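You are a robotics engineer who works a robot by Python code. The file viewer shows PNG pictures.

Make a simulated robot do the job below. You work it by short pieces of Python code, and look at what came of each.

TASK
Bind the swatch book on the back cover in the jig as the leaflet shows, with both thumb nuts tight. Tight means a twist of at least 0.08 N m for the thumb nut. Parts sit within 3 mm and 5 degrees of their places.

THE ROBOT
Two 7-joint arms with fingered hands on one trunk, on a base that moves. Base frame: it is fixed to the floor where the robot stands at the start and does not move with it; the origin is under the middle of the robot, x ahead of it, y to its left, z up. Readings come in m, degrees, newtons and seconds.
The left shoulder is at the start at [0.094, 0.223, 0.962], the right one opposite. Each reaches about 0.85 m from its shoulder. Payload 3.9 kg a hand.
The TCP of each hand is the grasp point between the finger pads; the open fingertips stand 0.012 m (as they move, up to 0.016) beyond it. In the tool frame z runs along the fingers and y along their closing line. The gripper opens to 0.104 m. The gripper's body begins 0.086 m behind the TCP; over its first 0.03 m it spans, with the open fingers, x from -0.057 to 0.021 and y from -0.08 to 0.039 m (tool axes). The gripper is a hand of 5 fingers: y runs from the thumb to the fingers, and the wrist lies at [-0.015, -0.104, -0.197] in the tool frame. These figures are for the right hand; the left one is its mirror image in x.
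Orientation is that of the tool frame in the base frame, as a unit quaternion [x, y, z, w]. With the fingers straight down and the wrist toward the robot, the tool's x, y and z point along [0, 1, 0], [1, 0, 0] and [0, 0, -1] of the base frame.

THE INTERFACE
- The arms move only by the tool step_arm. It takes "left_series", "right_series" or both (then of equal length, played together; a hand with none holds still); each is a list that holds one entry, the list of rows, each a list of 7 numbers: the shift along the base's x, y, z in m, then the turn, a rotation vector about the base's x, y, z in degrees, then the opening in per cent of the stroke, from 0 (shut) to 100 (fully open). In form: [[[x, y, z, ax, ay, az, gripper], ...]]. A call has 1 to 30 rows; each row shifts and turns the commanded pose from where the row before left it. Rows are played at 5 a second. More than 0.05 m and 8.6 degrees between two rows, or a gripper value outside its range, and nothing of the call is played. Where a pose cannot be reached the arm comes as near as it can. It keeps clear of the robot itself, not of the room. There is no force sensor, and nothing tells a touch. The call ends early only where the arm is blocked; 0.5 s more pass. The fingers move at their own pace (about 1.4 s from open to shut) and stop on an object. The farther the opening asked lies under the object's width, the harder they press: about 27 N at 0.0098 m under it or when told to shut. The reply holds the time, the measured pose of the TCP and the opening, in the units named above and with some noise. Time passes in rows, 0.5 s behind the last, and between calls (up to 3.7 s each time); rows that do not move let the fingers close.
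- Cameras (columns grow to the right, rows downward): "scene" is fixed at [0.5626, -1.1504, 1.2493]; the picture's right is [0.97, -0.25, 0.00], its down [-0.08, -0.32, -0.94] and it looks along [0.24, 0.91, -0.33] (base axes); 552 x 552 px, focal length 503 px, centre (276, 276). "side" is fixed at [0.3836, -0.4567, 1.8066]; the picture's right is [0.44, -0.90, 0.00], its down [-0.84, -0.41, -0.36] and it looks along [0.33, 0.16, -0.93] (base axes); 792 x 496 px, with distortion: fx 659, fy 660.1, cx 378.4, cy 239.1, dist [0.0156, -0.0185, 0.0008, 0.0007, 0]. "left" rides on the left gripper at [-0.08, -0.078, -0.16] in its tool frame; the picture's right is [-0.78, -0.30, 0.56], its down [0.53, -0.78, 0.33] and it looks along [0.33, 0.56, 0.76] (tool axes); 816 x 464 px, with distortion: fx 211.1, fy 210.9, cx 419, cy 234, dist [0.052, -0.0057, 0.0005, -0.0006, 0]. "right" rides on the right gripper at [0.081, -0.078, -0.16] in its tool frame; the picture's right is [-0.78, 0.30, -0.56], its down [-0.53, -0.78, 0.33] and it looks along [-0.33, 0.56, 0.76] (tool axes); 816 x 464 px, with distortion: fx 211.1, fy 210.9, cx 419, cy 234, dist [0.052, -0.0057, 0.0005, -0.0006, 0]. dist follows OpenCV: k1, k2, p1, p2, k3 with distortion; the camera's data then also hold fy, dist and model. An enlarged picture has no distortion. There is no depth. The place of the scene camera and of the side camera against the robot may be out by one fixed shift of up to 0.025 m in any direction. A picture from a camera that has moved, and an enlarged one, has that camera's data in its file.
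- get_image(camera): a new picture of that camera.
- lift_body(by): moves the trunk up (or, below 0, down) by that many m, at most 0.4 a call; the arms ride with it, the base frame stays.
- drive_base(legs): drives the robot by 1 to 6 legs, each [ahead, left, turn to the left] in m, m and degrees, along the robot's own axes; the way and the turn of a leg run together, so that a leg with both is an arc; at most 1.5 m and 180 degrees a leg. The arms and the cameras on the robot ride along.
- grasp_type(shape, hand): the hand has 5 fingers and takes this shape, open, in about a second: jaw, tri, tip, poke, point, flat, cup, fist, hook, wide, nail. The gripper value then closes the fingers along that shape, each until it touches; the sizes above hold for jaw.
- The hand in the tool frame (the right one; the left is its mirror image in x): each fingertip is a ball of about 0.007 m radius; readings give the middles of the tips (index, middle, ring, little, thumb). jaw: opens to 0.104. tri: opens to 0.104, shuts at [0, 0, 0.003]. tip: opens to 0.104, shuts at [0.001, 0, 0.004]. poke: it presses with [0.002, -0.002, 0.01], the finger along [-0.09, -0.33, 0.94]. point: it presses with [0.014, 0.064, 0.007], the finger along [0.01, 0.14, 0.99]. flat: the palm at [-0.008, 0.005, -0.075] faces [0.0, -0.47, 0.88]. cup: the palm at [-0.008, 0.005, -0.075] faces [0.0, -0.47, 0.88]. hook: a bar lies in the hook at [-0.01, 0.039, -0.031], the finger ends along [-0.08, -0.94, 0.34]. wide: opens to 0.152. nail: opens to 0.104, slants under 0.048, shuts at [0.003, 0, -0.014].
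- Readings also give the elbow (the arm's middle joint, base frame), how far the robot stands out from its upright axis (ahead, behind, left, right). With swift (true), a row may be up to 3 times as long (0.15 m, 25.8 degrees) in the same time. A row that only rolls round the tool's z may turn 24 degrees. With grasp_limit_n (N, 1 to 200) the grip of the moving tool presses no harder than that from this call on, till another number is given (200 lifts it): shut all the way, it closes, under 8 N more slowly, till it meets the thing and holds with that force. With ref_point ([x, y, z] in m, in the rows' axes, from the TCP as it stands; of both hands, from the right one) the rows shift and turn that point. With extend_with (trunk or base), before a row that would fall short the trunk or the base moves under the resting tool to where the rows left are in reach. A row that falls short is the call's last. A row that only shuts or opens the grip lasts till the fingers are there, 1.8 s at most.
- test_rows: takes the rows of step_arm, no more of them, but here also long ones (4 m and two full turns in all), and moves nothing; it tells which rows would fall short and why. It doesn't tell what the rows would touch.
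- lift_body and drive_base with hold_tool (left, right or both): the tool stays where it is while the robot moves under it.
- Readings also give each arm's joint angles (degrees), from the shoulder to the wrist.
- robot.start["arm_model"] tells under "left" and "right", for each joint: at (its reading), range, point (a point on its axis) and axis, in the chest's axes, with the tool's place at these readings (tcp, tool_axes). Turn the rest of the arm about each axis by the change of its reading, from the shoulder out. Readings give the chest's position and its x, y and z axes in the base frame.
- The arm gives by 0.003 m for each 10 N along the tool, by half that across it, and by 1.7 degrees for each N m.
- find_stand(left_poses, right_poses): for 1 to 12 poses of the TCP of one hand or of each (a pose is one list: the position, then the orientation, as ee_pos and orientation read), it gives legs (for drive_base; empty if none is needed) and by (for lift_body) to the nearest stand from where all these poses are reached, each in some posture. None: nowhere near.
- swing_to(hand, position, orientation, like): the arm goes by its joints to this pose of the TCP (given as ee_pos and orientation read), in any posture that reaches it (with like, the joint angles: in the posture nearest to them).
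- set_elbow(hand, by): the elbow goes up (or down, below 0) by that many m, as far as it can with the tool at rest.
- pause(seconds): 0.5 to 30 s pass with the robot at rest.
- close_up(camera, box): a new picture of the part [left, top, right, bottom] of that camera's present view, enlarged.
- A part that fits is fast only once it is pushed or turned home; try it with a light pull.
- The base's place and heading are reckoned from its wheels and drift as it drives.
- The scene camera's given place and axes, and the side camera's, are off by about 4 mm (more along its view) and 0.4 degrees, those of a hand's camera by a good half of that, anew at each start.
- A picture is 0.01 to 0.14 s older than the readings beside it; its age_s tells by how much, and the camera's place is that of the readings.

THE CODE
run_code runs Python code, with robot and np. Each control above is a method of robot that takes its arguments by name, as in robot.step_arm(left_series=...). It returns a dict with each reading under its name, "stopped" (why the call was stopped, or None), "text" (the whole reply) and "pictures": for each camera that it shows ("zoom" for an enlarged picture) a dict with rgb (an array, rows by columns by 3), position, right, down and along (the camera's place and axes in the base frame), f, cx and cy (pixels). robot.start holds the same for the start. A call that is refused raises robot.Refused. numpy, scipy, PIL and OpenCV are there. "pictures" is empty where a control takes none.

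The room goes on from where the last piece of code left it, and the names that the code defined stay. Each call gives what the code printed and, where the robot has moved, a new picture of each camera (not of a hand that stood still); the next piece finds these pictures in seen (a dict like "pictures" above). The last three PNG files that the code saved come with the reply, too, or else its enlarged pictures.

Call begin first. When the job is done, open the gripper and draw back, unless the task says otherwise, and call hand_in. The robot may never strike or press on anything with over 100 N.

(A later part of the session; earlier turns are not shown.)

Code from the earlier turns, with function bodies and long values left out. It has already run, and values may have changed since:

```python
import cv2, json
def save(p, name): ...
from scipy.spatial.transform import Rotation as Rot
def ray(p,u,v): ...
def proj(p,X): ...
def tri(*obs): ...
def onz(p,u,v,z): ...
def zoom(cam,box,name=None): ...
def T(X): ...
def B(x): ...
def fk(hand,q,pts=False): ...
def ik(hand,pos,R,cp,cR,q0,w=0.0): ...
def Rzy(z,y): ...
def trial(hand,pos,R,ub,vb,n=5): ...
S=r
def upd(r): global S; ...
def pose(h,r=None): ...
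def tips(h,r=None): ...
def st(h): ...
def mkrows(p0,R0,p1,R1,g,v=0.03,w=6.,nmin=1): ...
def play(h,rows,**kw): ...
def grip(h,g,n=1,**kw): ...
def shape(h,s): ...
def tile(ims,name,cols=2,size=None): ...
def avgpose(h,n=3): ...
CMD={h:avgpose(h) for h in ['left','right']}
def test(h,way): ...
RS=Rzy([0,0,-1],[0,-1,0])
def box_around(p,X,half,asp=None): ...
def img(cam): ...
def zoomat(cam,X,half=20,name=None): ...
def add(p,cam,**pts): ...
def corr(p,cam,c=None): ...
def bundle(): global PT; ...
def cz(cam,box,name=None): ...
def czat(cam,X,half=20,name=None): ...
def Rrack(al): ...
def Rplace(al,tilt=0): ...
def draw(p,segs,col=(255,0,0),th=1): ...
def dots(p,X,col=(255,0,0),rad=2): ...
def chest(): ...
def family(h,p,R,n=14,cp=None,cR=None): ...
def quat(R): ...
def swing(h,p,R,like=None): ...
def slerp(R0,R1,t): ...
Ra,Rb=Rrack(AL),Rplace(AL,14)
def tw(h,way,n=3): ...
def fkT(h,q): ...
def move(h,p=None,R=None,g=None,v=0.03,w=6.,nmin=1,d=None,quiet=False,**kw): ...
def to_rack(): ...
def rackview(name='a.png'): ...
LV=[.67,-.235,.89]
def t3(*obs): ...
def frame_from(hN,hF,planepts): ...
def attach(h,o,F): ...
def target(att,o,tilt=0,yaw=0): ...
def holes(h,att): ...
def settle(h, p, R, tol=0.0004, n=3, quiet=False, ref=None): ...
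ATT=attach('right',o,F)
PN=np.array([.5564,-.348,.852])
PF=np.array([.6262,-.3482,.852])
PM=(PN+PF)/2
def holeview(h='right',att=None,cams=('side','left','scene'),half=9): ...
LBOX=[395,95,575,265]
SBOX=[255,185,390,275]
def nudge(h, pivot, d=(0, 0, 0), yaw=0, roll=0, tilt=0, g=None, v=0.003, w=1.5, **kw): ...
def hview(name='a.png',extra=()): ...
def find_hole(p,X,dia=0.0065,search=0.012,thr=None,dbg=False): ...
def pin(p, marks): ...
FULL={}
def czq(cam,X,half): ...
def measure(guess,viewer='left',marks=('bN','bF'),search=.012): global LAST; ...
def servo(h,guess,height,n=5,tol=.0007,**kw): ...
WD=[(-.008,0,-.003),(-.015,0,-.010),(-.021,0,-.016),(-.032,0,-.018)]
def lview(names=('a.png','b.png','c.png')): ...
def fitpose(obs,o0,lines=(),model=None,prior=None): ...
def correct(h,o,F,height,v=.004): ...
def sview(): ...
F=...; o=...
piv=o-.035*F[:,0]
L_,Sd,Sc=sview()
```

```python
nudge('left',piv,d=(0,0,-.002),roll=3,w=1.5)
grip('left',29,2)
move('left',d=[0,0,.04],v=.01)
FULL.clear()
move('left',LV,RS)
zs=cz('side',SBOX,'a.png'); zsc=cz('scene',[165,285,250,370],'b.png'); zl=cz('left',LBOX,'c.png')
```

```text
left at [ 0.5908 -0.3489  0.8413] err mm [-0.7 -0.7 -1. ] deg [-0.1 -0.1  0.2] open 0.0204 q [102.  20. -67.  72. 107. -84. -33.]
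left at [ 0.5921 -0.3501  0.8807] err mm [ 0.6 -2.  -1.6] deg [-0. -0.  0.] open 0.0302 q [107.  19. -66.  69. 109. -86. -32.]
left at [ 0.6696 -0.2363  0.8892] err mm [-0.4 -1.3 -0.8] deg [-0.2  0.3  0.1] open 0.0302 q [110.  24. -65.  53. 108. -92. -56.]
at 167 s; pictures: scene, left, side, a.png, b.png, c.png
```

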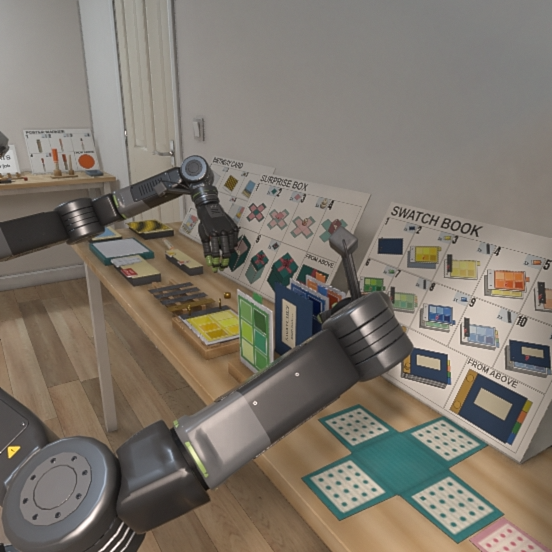

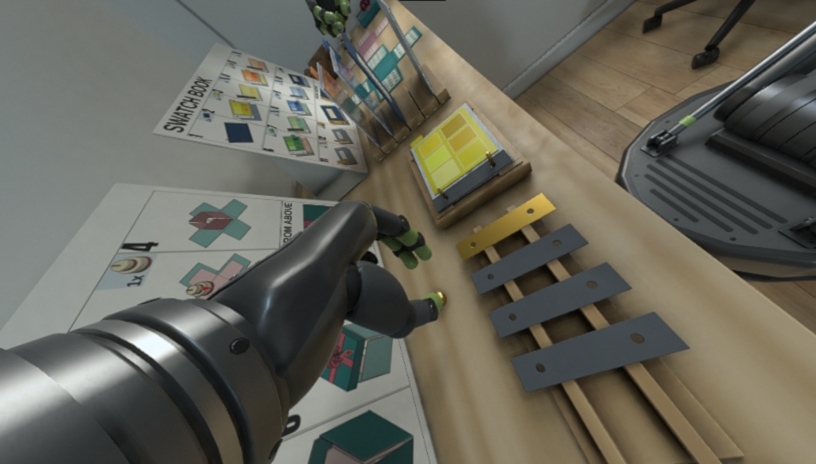

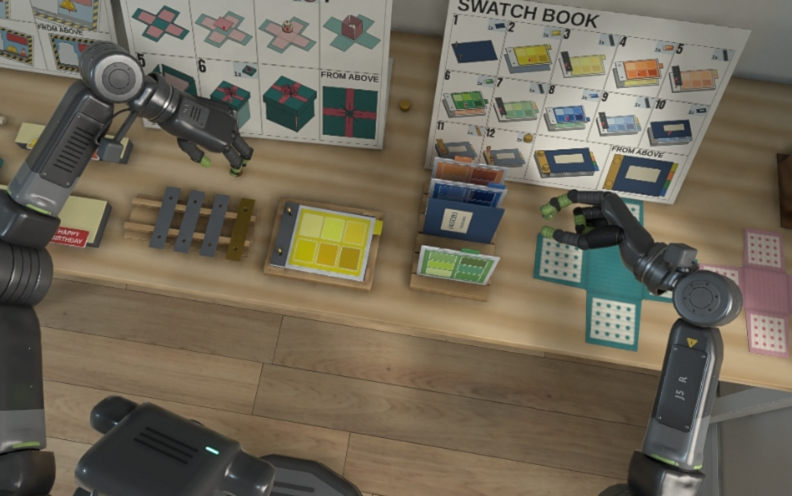

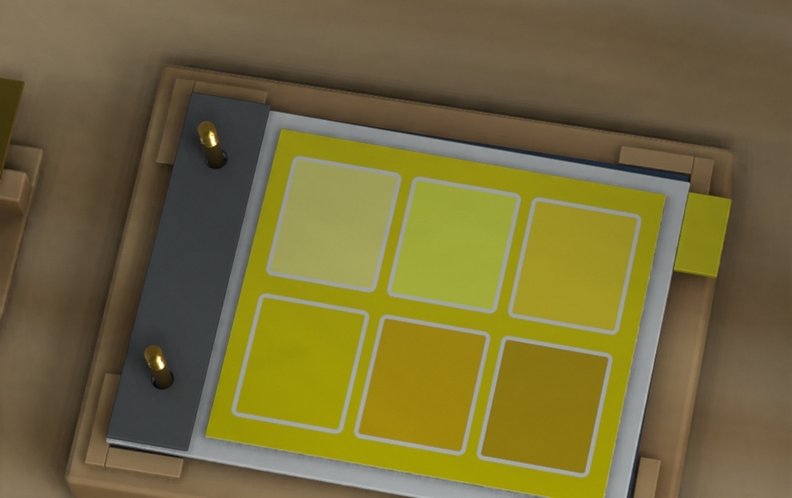

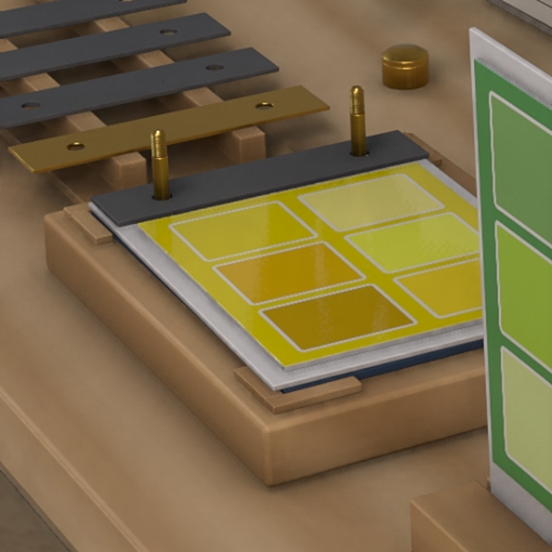

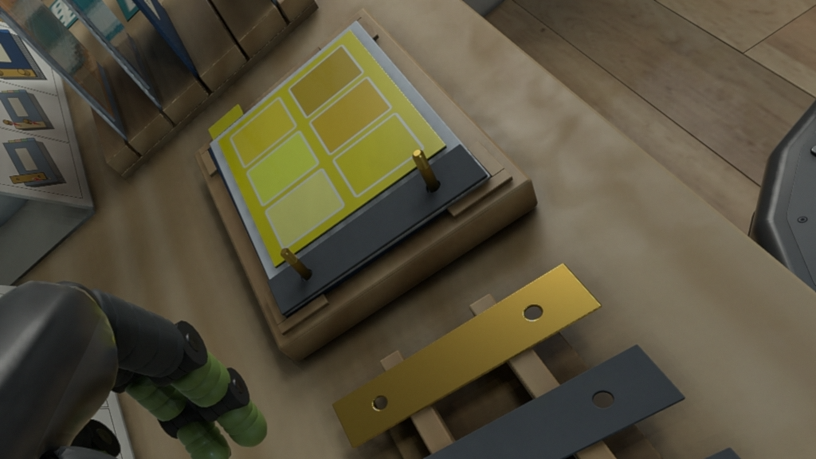

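```python
def card_approach(u):
    move('right',[u,-.72,.95],Ra,g=12,quiet=True)
    move('right',[u,-.695,.935],Ra,v=.01)
    pm,_=pose('right')
    return rackview('a.png')
tw('right',[([.696,-.72,.95],Ra),([.696,-.666,.93],Ra),([.696,-.666,1.11],Ra),([.58,-.50,1.11],Ra),([.56,-.47,1.05],slerp(Ra,Rb,.5)),([.55,-.46,.95],Rb),([.55,-.46,.865],Rb)])
z1,z2=card_approach(.696)
save(dots(dots(z1,tips('right'),(0,0,255),4),[PT['oTR'],PT['oTR']-[0,0,.02],CMD['right'][0]+[0,.02,0]],(255,0,0),3),'b.png')
```

```text
every row is in reach
right at [ 0.6967 -0.6929  0.9346] err mm [ 0.7  2.1 -0.4] deg [-0.1  0.2 -0. ] open 0.0132 q [  88.   56.  -43.   61.  -60.   66. -162.]
at 170 s; pictures: scene, right, side, a.png, b.png
```

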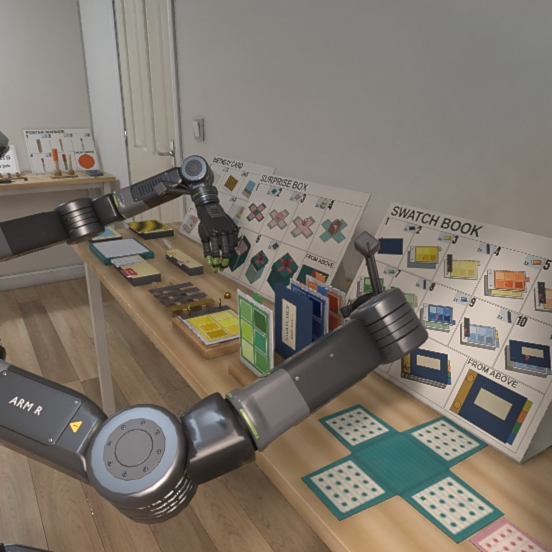

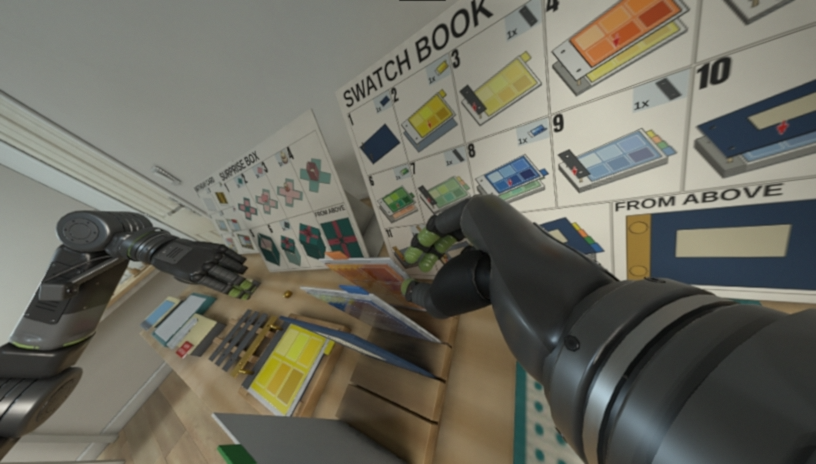

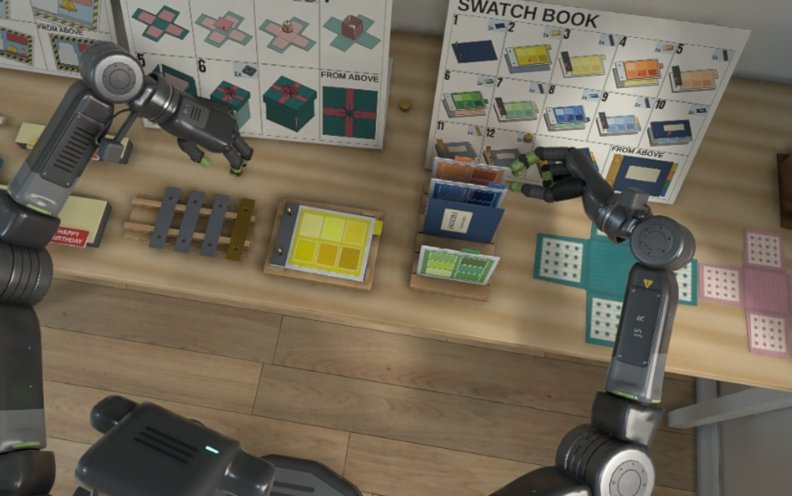

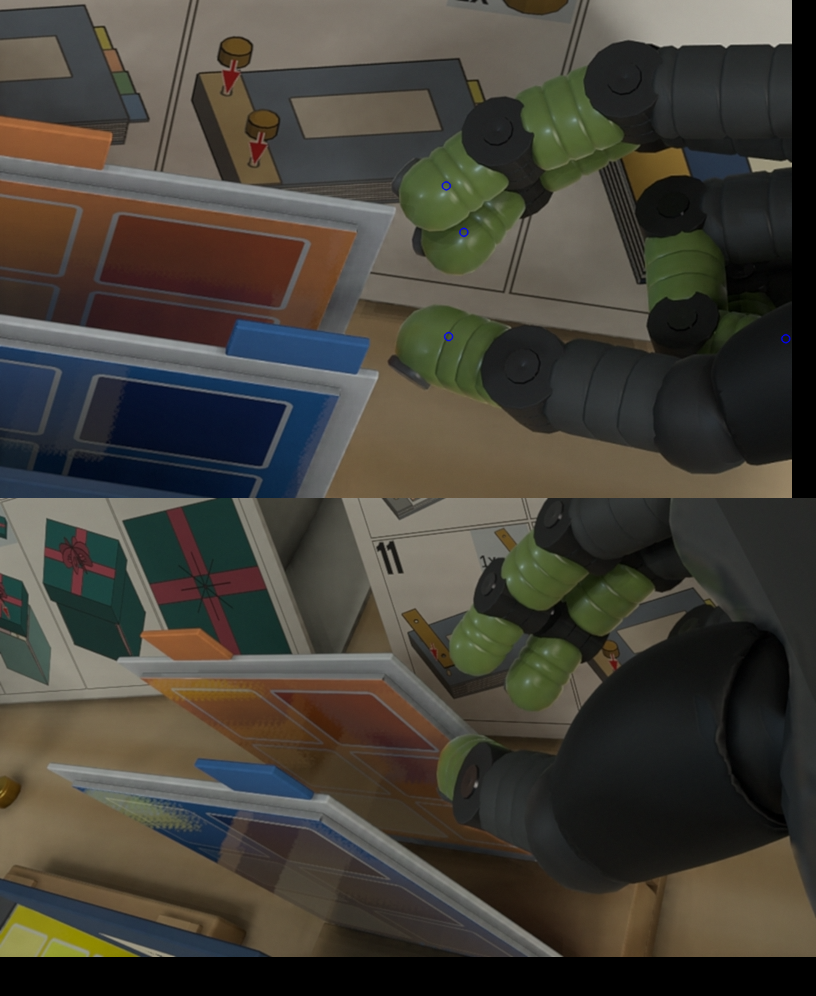

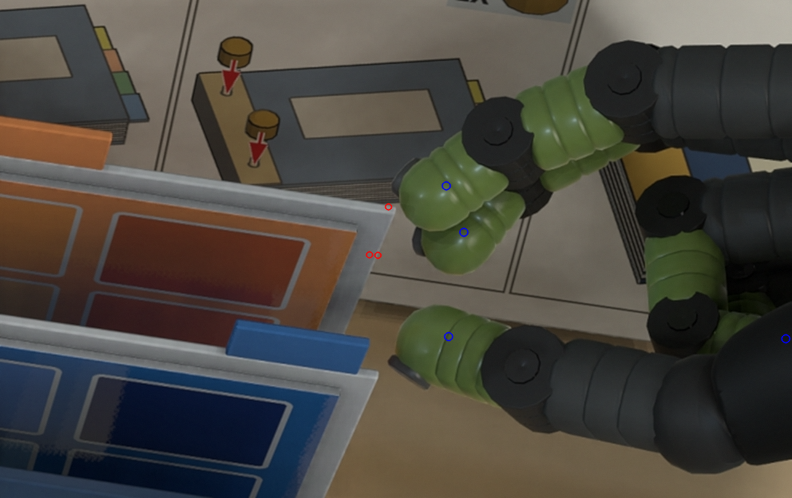

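```python
def card_take(u,v=-.6665):
    move('right',[u,v,.930],Ra,v=.005)
    r=grip('right',0,2,grasp_limit_n=25); print(r['right_opening'],r['right_fingertips'])
    move('right',d=[0,0,.03],v=.005,quiet=True)
    z=rackview('a.png')
    move('right',[u,v,1.11],v=.02,quiet=True)
def card_carry():
    move('right',[.58,-.50,1.11],Ra,v=.025,quiet=True)
    move('right',[.56,-.47,1.05],slerp(Ra,Rb,.5),v=.025,w=5,quiet=True)
    move('right',[.55,-.46,.97],Rb,v=.025,w=5,quiet=True)
    p,R=target(ATT,PM+[0,0,.025],15)
    move('right',p,R,v=.012); print(S['right_fingertips'])
    FULL.clear()
    m=measure((PN+[0,0,.025],PF+[0,0,.025]),search=.014)
    save(LAST[0],'b.png');save(LAST[1],'c.png')
    return m
card_take(.6965)
m=card_carry()
```

```text
right at [ 0.6973 -0.667   0.9283] err mm [ 0.8 -0.5 -1.7] deg [-0.1  0.2 -0. ] open 0.0132 q [  87.   56.  -46.   66.  -60.   61. -159.]
0.0 [[0.0076, 0.0072, 0.0031], [-0.008, 0.0074, 0.0049], [-0.0243, -0.0066, -0.0589], [-0.0357, -0.0073, -0.0649], [-0.0006, -0.0063, 0.003]]
right at [ 0.5513 -0.4559  0.9037] err mm [ 1.8  1.7 -2.4] deg [ 0.1 -0.   0.2] open 0.0 q [ 104.   41.  -69.  135. -124.   96.   57.]
[[0.0089, 0.0062, 0.0044], [-0.0096, 0.0061, 0.0033], [-0.0255, -0.0047, -0.0656], [-0.0369, -0.0053, -0.0703], [-0.002, -0.0066, 0.0031]]
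  N [ 0.8  0.1 25.8] F [ 0.4 -0.6 20.9] len 69.6 res [0.0001, 0.0]
at 187 s; pictures: scene, right, side, a.png, b.png, c.png
```

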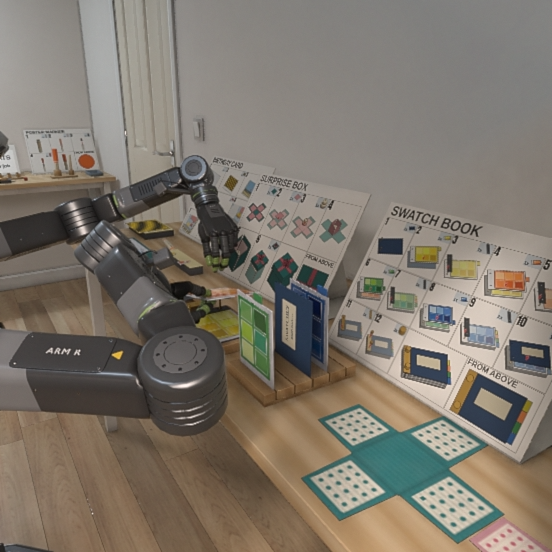

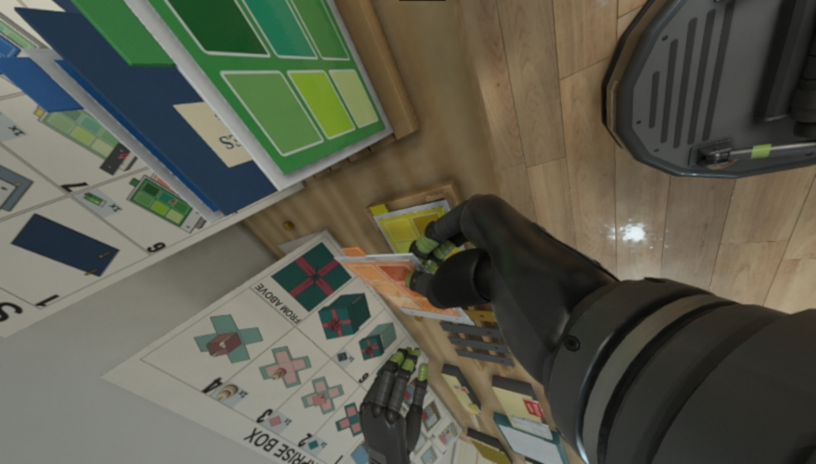

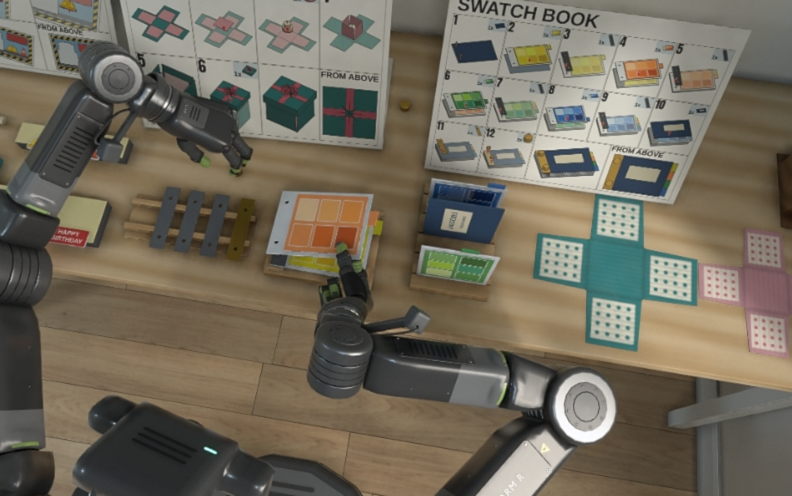

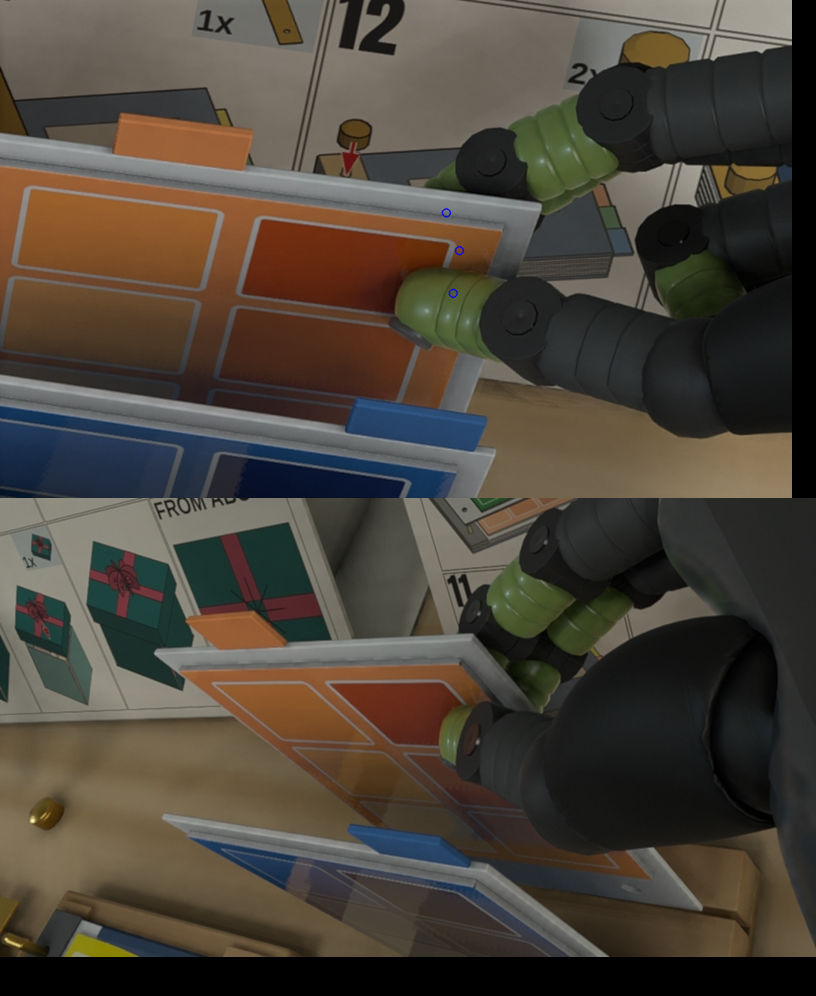

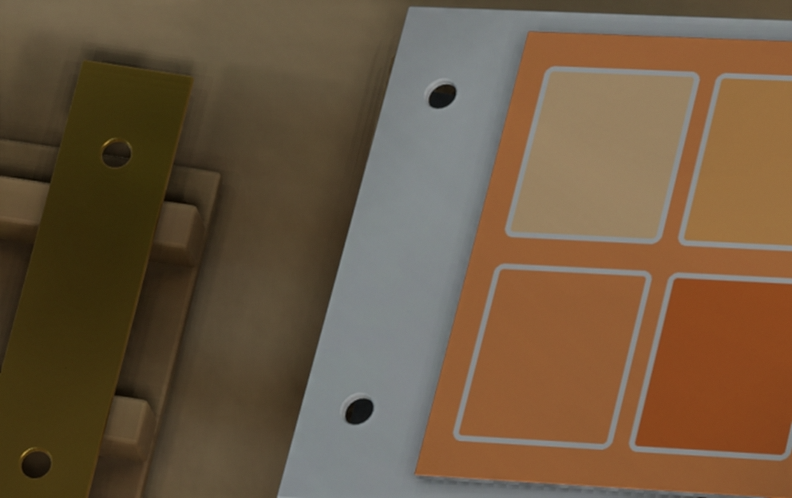

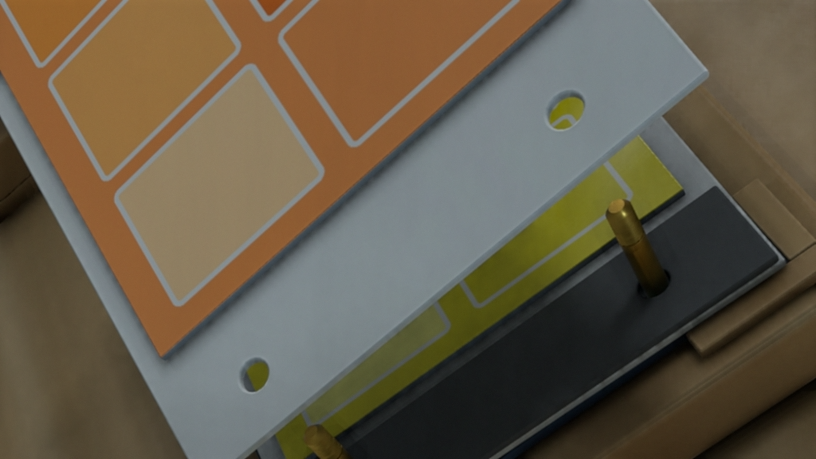

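```python
def card_insert(m,depth=.012):
    g=servo('right',m,.004,n=6,tol=.0007)
    print('servo',g)
    if g:
        move('right',d=[0,0,-depth],v=.003)
        hview()
    else:
        save(LAST[0],'a.png');save(LAST[1],'b.png')
    cz('scene',[165,275,260,365],'c.png')
    return g
g=card_insert(m)
```

```text
N [ 0.7  0.1 25.6] F [ 0.4 -0.6 20.8] len 69.7 res [0.0001, 0.0]
  N [-0.4 -0.2  3. ] F [-0.5 -0.   2.8] len 69.7 res [0.0001, 0.0002]
servo [array([ 0.556 , -0.3482,  0.855 ]), array([ 0.6257, -0.3482,  0.8548])]
right at [ 0.5498 -0.4569  0.871 ] err mm [ 1.7  0.9 -0.9] deg [0.3 0.5 0.4] open 0.0 q [  98.   43.  -73.  138. -135.   93.   58.]
at 189 s; pictures: scene, right, side, a.png, b.png, c.png
```

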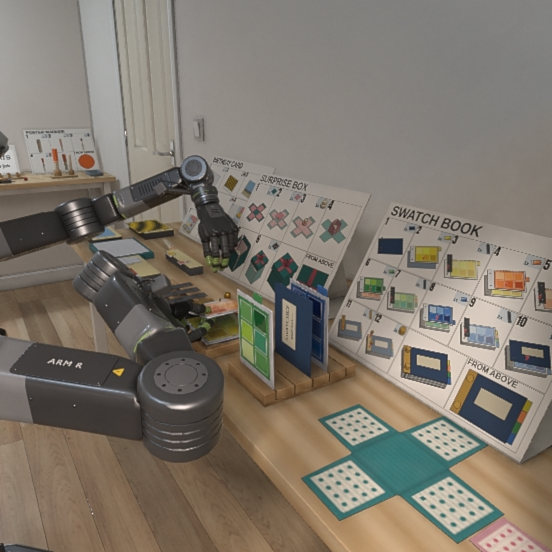

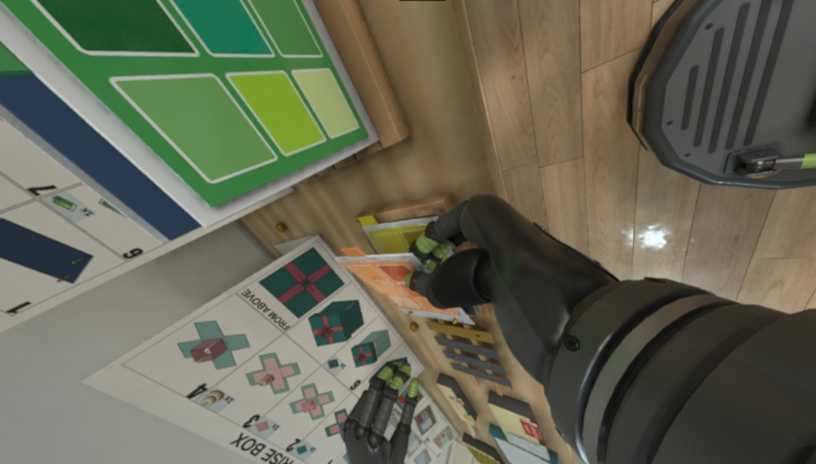

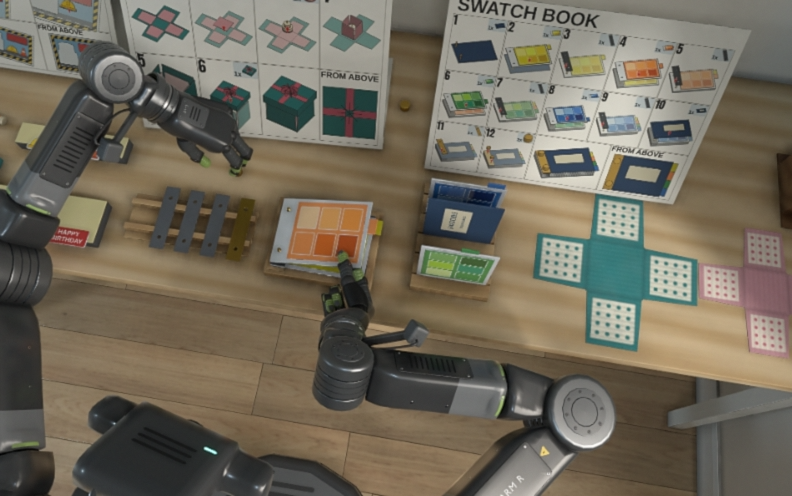

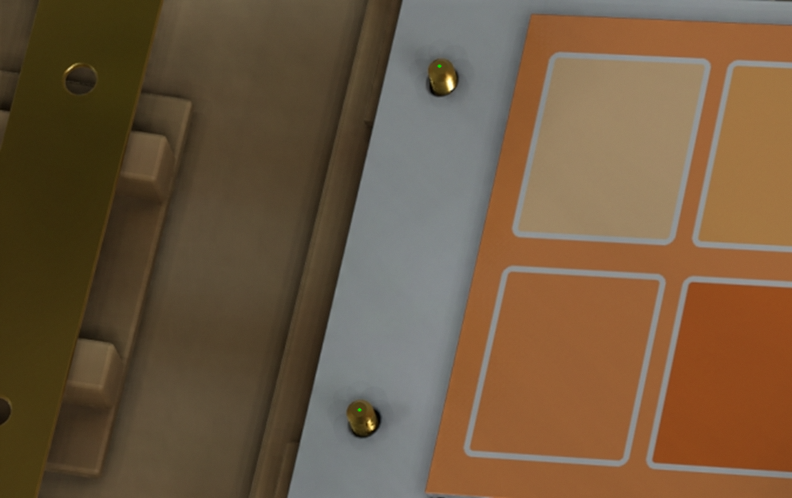

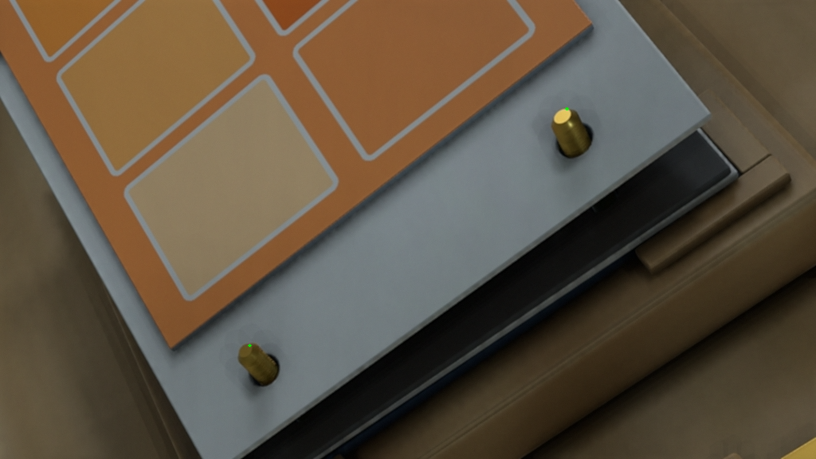

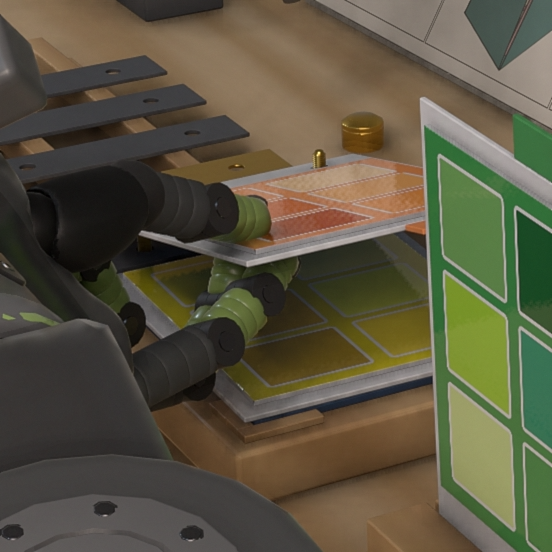

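```python
def card_release(dz=-.007,tilt=2,low=1.0):
    nudge('right',PM+[0,0,-.008],d=(0,0,dz),tilt=tilt,v=.003)
    cz('scene',[165,275,260,365],'a.png')
    grip('right',8,1)
    p0,R0=CMD['right']
    for d in WD: move('right',p0+np.array(d)*[1,1,low],v=.003,quiet=True)
    move('right',[.525,-.457,.92],Rb,v=.015,quiet=True)
    cz('scene',[165,285,250,370],'b.png'); return cz('side',SBOX,'c.png')
zs=card_release(-.006)
to_rack(); move('right',[.62,-.74,.96],Ra)
print(proj(zs,B(np.array([PN,PF]))))
```

```text
right at [ 0.5493 -0.4542  0.8683] err mm [ 1.2  2.6 -1.4] deg [0.4 0.2 0.2] open 0.0 q [  98.   42.  -74.  138. -136.   94.   58.]
right at [ 0.5814 -0.7301  1.0588] err mm [ 1.4 -0.1 -1.2] deg [-0.1  0.6 -0.3] open 0.0117 q [  98.   72.  -43.   76.  -54.   74. -147.]
right at [ 0.62   -0.7388  0.9585] err mm [-0.   1.2 -1.5] deg [-0.2  0.1 -0.1] open 0.0117 q [  86.   71.  -46.   72.  -48.   66. -162.]
[[152.8437 351.3397]
 [205.2583 125.9521]]
at 207 s; pictures: scene, right, side, a.png, b.png, c.png
```

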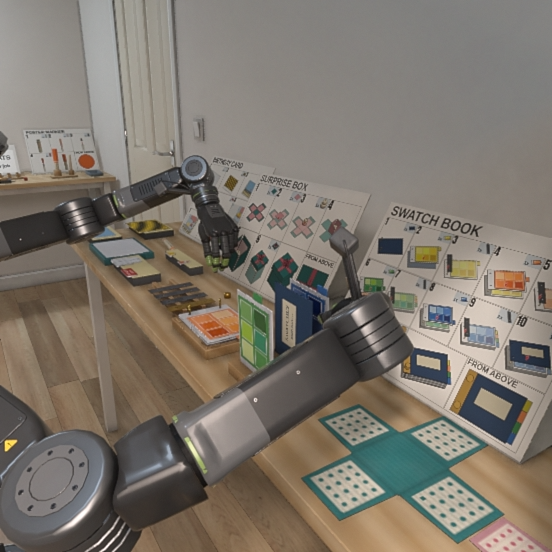

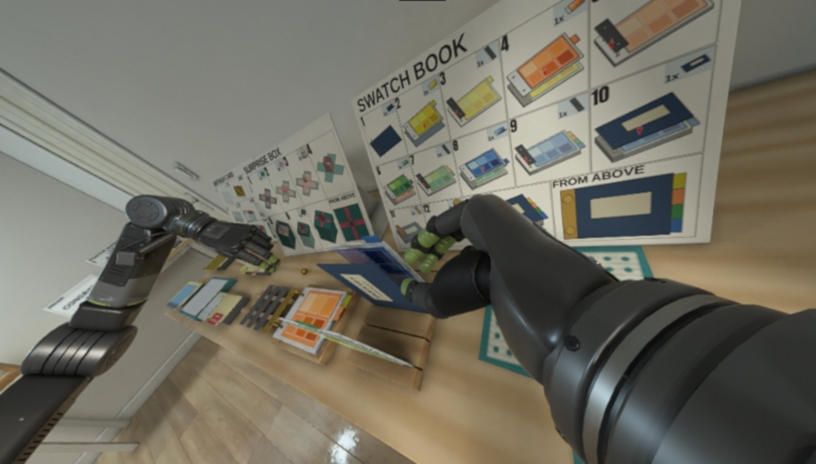

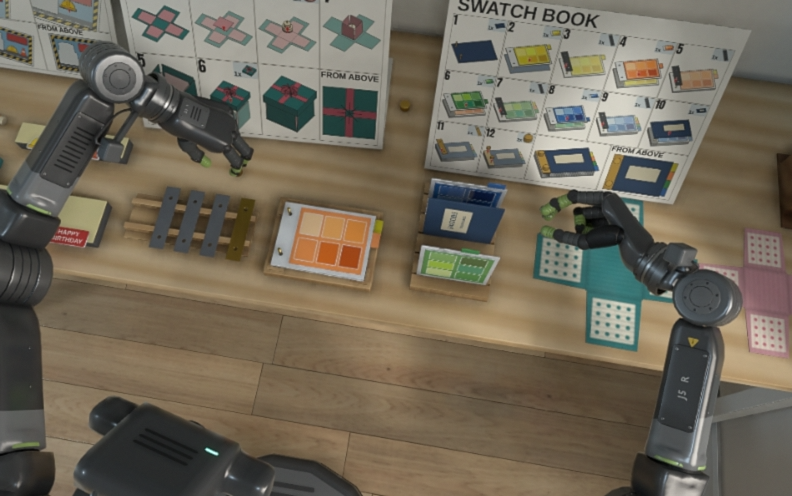

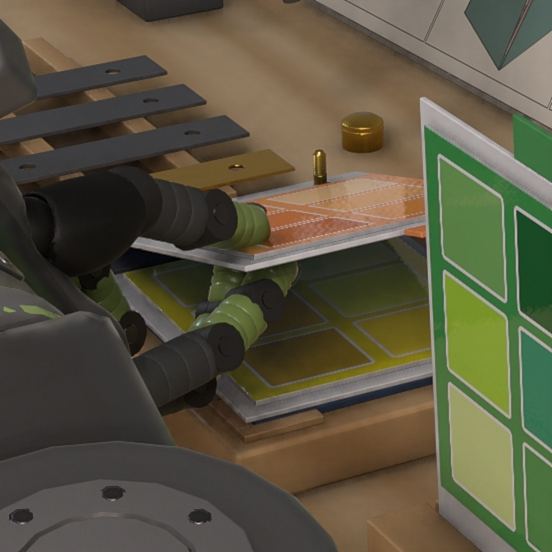

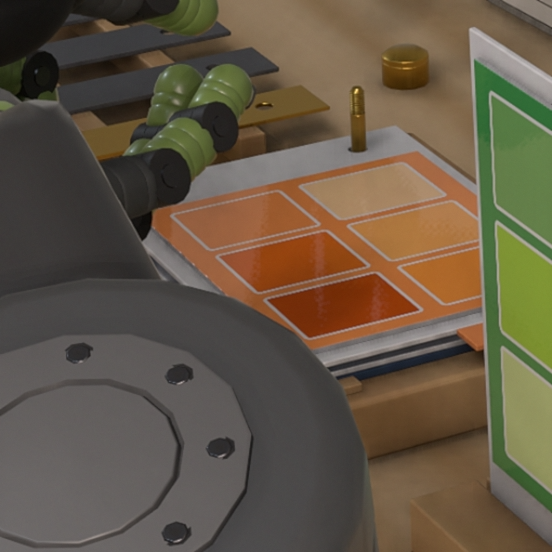

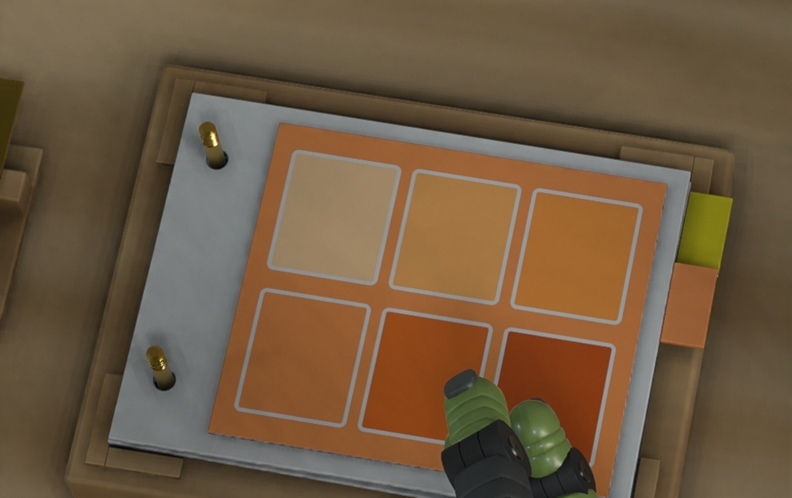

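```python
def crop(p,X,half=.008,out=300):
    c=proj(p,B(np.array(X)))[0]; s=p['f']/((B(np.array(X))-p['position'])@p['along']); k=out/(2*half*s)
    M=np.array([[k,0,out/2-k*c[0]],[0,k,out/2-k*c[1]]])
    q=dict(p); q['rgb']=cv2.warpAffine(p['rgb'],M,(out,out),flags=cv2.INTER_CUBIC); q['f']=p['f']*k; q['cx']=k*p['cx']+M[0,2]; q['cy']=k*p['cy']+M[1,2]
    return q
def postview():
    FULL.clear(); out=[]
    for cam in ('side','scene','left'):
        z=czq(cam,[PN,PF],12)
        if cam=='left':
            zm=pin(czq(cam,[PT['bN'],PT['bF']],14),('bN','bF'))
            if 'shift' in zm: z['position']=z['position']+zm['shift'][0]*z['right']+zm['shift'][1]*z['down']
        out+=[crop(z,PN),crop(z,PF)]
    ims=[dots(c,[PN if i%2==0 else PF],(0,255,0),2) for i,c in enumerate(out)]
    tile([ims[i] for i in (0,2,4,1,3,5)],'a.png',cols=3); return out
pv=postview()
def locate_strip(k):
    m=measure((PT[k+'N'],PT[k+'F']),search=.008,marks=('bN','bF')); print(m); return m
m2=locate_strip('s2')
```

```text
N [  0.9 202.4 -33.7] F [  0.9 202.7 -34.1] len 69.9 res [0.0001, 0.0]
[array([ 0.5573, -0.1456,  0.8183]), array([ 0.6271, -0.1455,  0.8179])]
at 207 s; pictures: a.png
```

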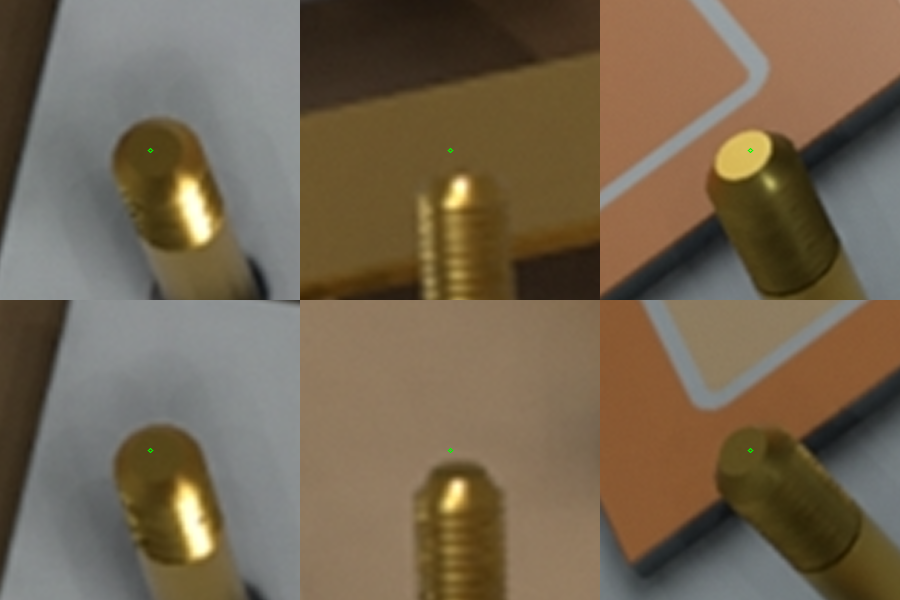

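```python
def setposts(pv,sN,sF,cN,cF,lN,lF):
    global PN,PF,PM
    a=t3((pv[0],*sN),(pv[2],*cN),(pv[4],*lN)); b=t3((pv[1],*sF),(pv[3],*cF),(pv[5],*lF)); print(a,b)
    PN,PF=a[0],b[0]; PM=(PN+PF)/2
setposts(pv,(156,152),(157,159),(162,176),(158,168),(143,155),(141,151))
def strip_take(m,force=14):
    o=(m[0]+m[1])/2; ex=m[1]-m[0]; R=Rot.from_euler('z',np.arctan2(ex[1],ex[0])).as_matrix()@RS
    move('left',[o[0],o[1]+.002,.87],R,g=27,quiet=True)
    move('left',[o[0],o[1]+.002,.835],R,v=.01)
    pm,_=pose('left'); e=CMD['left'][0]-pm
    CMD['left']=(CMD['left'][0]-e*.7,R)
    move('left',[o[0],o[1]+.002,.8222],R,v=.004)
    z0=czat('left',[m[0],m[1]],30)
    r=grip('left',0,2,grasp_limit_n=force); print(r['left_opening'],r['left_fingertips'])
    move('left',d=[0,0,.02],v=.005,quiet=True)
    move('left',[o[0],o[1],.88],v=.015,quiet=True)
    move('left',[PM[0],PM[1],.88],RS,v=.025,quiet=True)
    move('left',[PM[0]-.001,PM[1],.863],RS,v=.006)
    print(S['left_opening'],S['left_fingertips'])
    return z0
def sview():
    X=[PN+[-.022,.015,0],PN+[-.022,-.015,0],PF+[.022,.015,0.01],PF+[.022,-.015,0],PN-[0,0,.02]]
    out=[]
    for cam in ('left','side','scene','right'):
        out.append(czat(cam,X,4))
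    save(dots(out[1],[PN,PF],(0,255,0),1),'a.png'); save(dots(out[2],[PN,PF],(0,255,0),1),'b.png')
    tile([dots(out[0],[PN,PF],(0,255,0),1),dots(out[3],[PN,PF],(0,255,0),1)],'c.png',cols=1)
    return out
z0=strip_take(m2)
L_,Sd,Sc,Rr=sview()
```

```text
(array([ 0.5567, -0.3485,  0.851 ]), [0.0004, 0.0003, 0.0003]) (array([ 0.6264, -0.3488,  0.8513]), [0.0004, 0.0002, 0.0005])
left at [ 0.5914 -0.1457  0.8342] err mm [-0.8 -2.1 -0.8] deg [0.  0.2 0.1] open 0.0274 q [ 98.  46. -62.  81. 111. -89. -53.]
left at [ 0.5929 -0.1429  0.8217] err mm [ 0.7  0.7 -0.5] deg [-0.1  0.2  0.1] open 0.0274 q [ 97.  47. -62.  81. 110. -88. -54.]
0.018 [[-0.009, 0.0162, 0.0036], [0.0079, 0.0164, 0.0042], [0.0254, -0.0073, -0.0638], [0.0359, -0.0071, -0.0683], [0.0003, -0.0169, 0.0031]]
left at [ 0.5907 -0.3492  0.8609] err mm [ 0.2 -0.5 -2.1] deg [-0.2  0.   0.2] open 0.0121 q [104.  23. -67.  79. 103. -80. -33.]
0.0121 [[-0.0103, 0.0119, 0.0043], [0.0086, 0.014, 0.004], [0.0247, -0.0041, -0.065], [0.037, -0.0051, -0.0712], [0.001, -0.0118, 0.0021]]
at 219 s; pictures: scene, left, side, a.png, b.png, c.png
```

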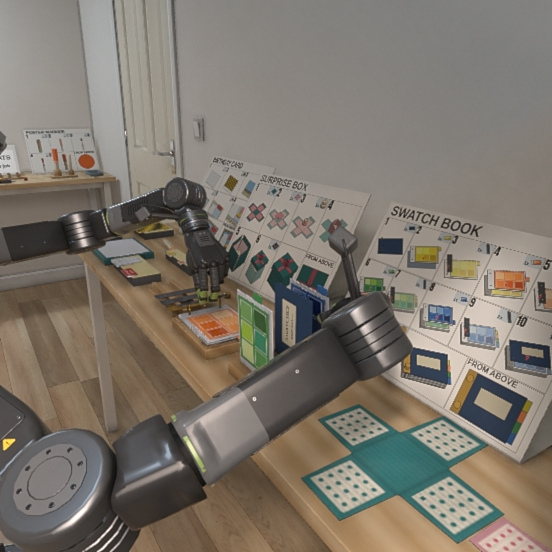

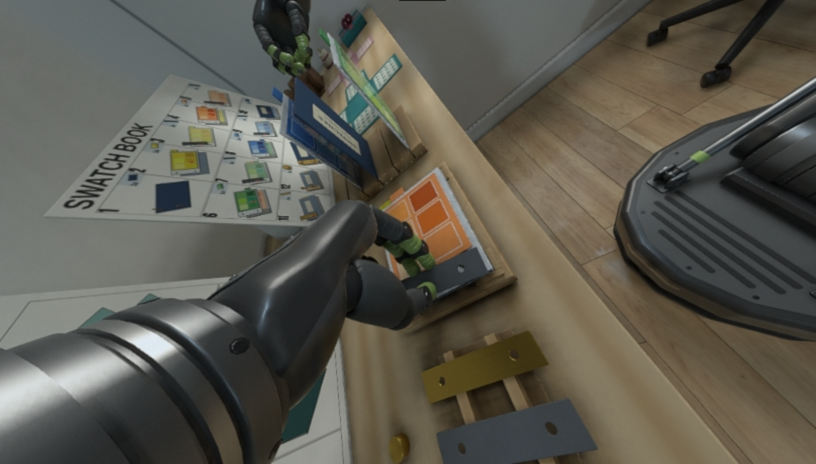

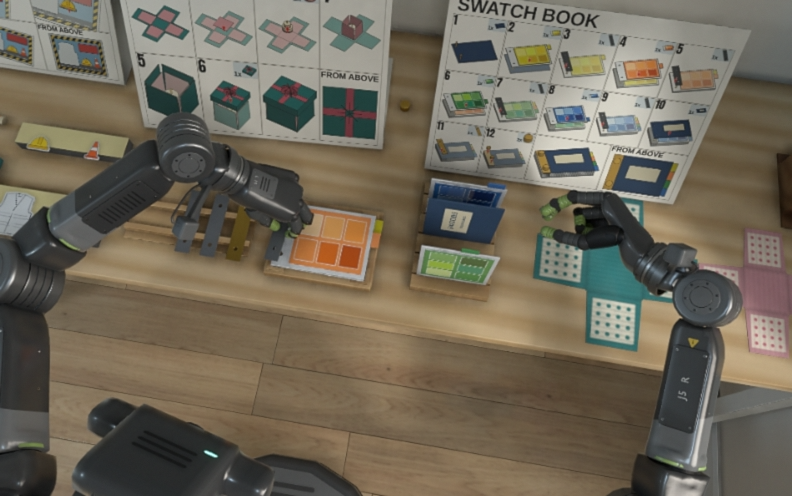

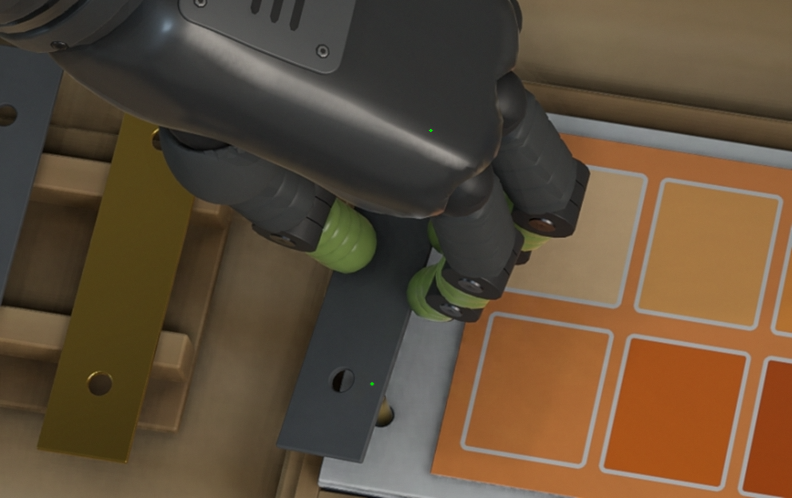

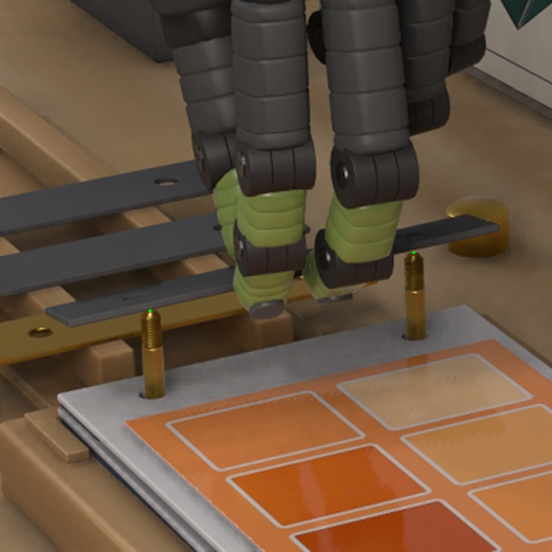

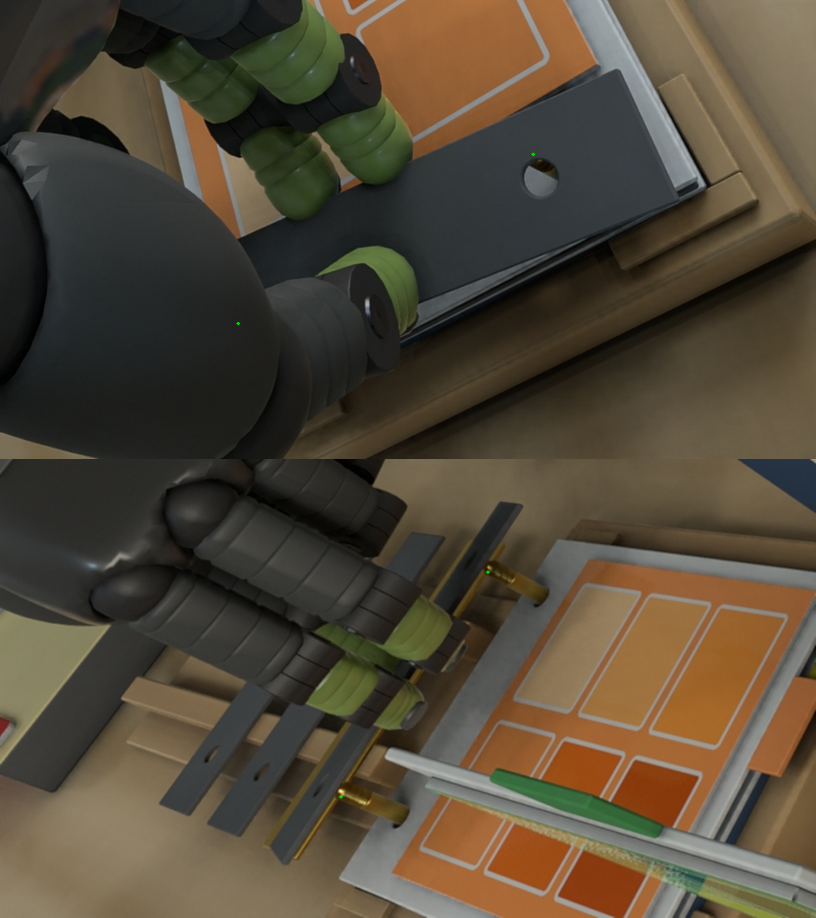

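```python
o,F=fitpose([(Sd,'hN',(342,380)),(Sd,'NL',(277,444)),(Sd,'NR',(361,461)),(Sc,'hN',(132,298)),(Sc,'NL',(46,308)),(Sc,'NR',(72,322)),(Sc,'FL',(466,214)),(Sc,'FR',(499,225)),
   (L_,'hN',(540,178),.3),(L_,'NR',(616,70),.3),(L_,'NL',(679,201),.3),(Rr,'FL',(501,44),.3),(Rr,'FR',(521,45),.3),(Rr,'NL',(272,389),.3),(Rr,'NR',(286,402),.3)],PM+[0,0,.003],lines=[(Sd,'NL','FL',(333,272)),(Sd,'NR','FR',(411,312))])
def correct(h,o,F,height,v=.004,tilt=0):
    ex=F[:,0]; yaw=np.degrees(np.arctan2((PF-PN)[1],(PF-PN)[0])-np.arctan2(ex[1],ex[0])); roll=np.degrees(np.arcsin(ex[2]))
    return nudge(h,o,d=PM+[0,0,height]-o,yaw=yaw,roll=roll,tilt=tilt,v=v,w=3)
correct('left',o,F,.0045,tilt=-6)
print(S['left_opening'],S['left_fingertips'])
L_,Sd,Sc,Rr=sview()
```

```text
res [ 0.3 -0.3  0.5  0.4  0.1 -0.2  1.1 -0.3 -0.4 -0.1 -0.5  0.   0.2 -0.2  0.1  0.1  0.4  0.4  0.5  0.4  0.3  0.1  0.1  0.4  0.2  0.5 -0.   0.6  0.1
  0.8 -0.   1. ]
N [-0.3  7.1  1.1] F [-0.3  1.6  3.8] rot [-11.5  -2.1  -4.9]
left at [ 0.5937 -0.3533  0.8622] err mm [ 2.1  0.6 -2.4] deg [-0.2  0.   0. ] open 0.0121 q [107.  19. -70.  76. 101. -83. -27.]
0.0121 [[-0.0103, 0.0119, 0.0043], [0.0086, 0.014, 0.004], [0.0247, -0.0041, -0.065], [0.037, -0.0051, -0.0712], [0.001, -0.0118, 0.0021]]
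at 220 s; pictures: scene, left, side, a.png, b.png, c.png
```

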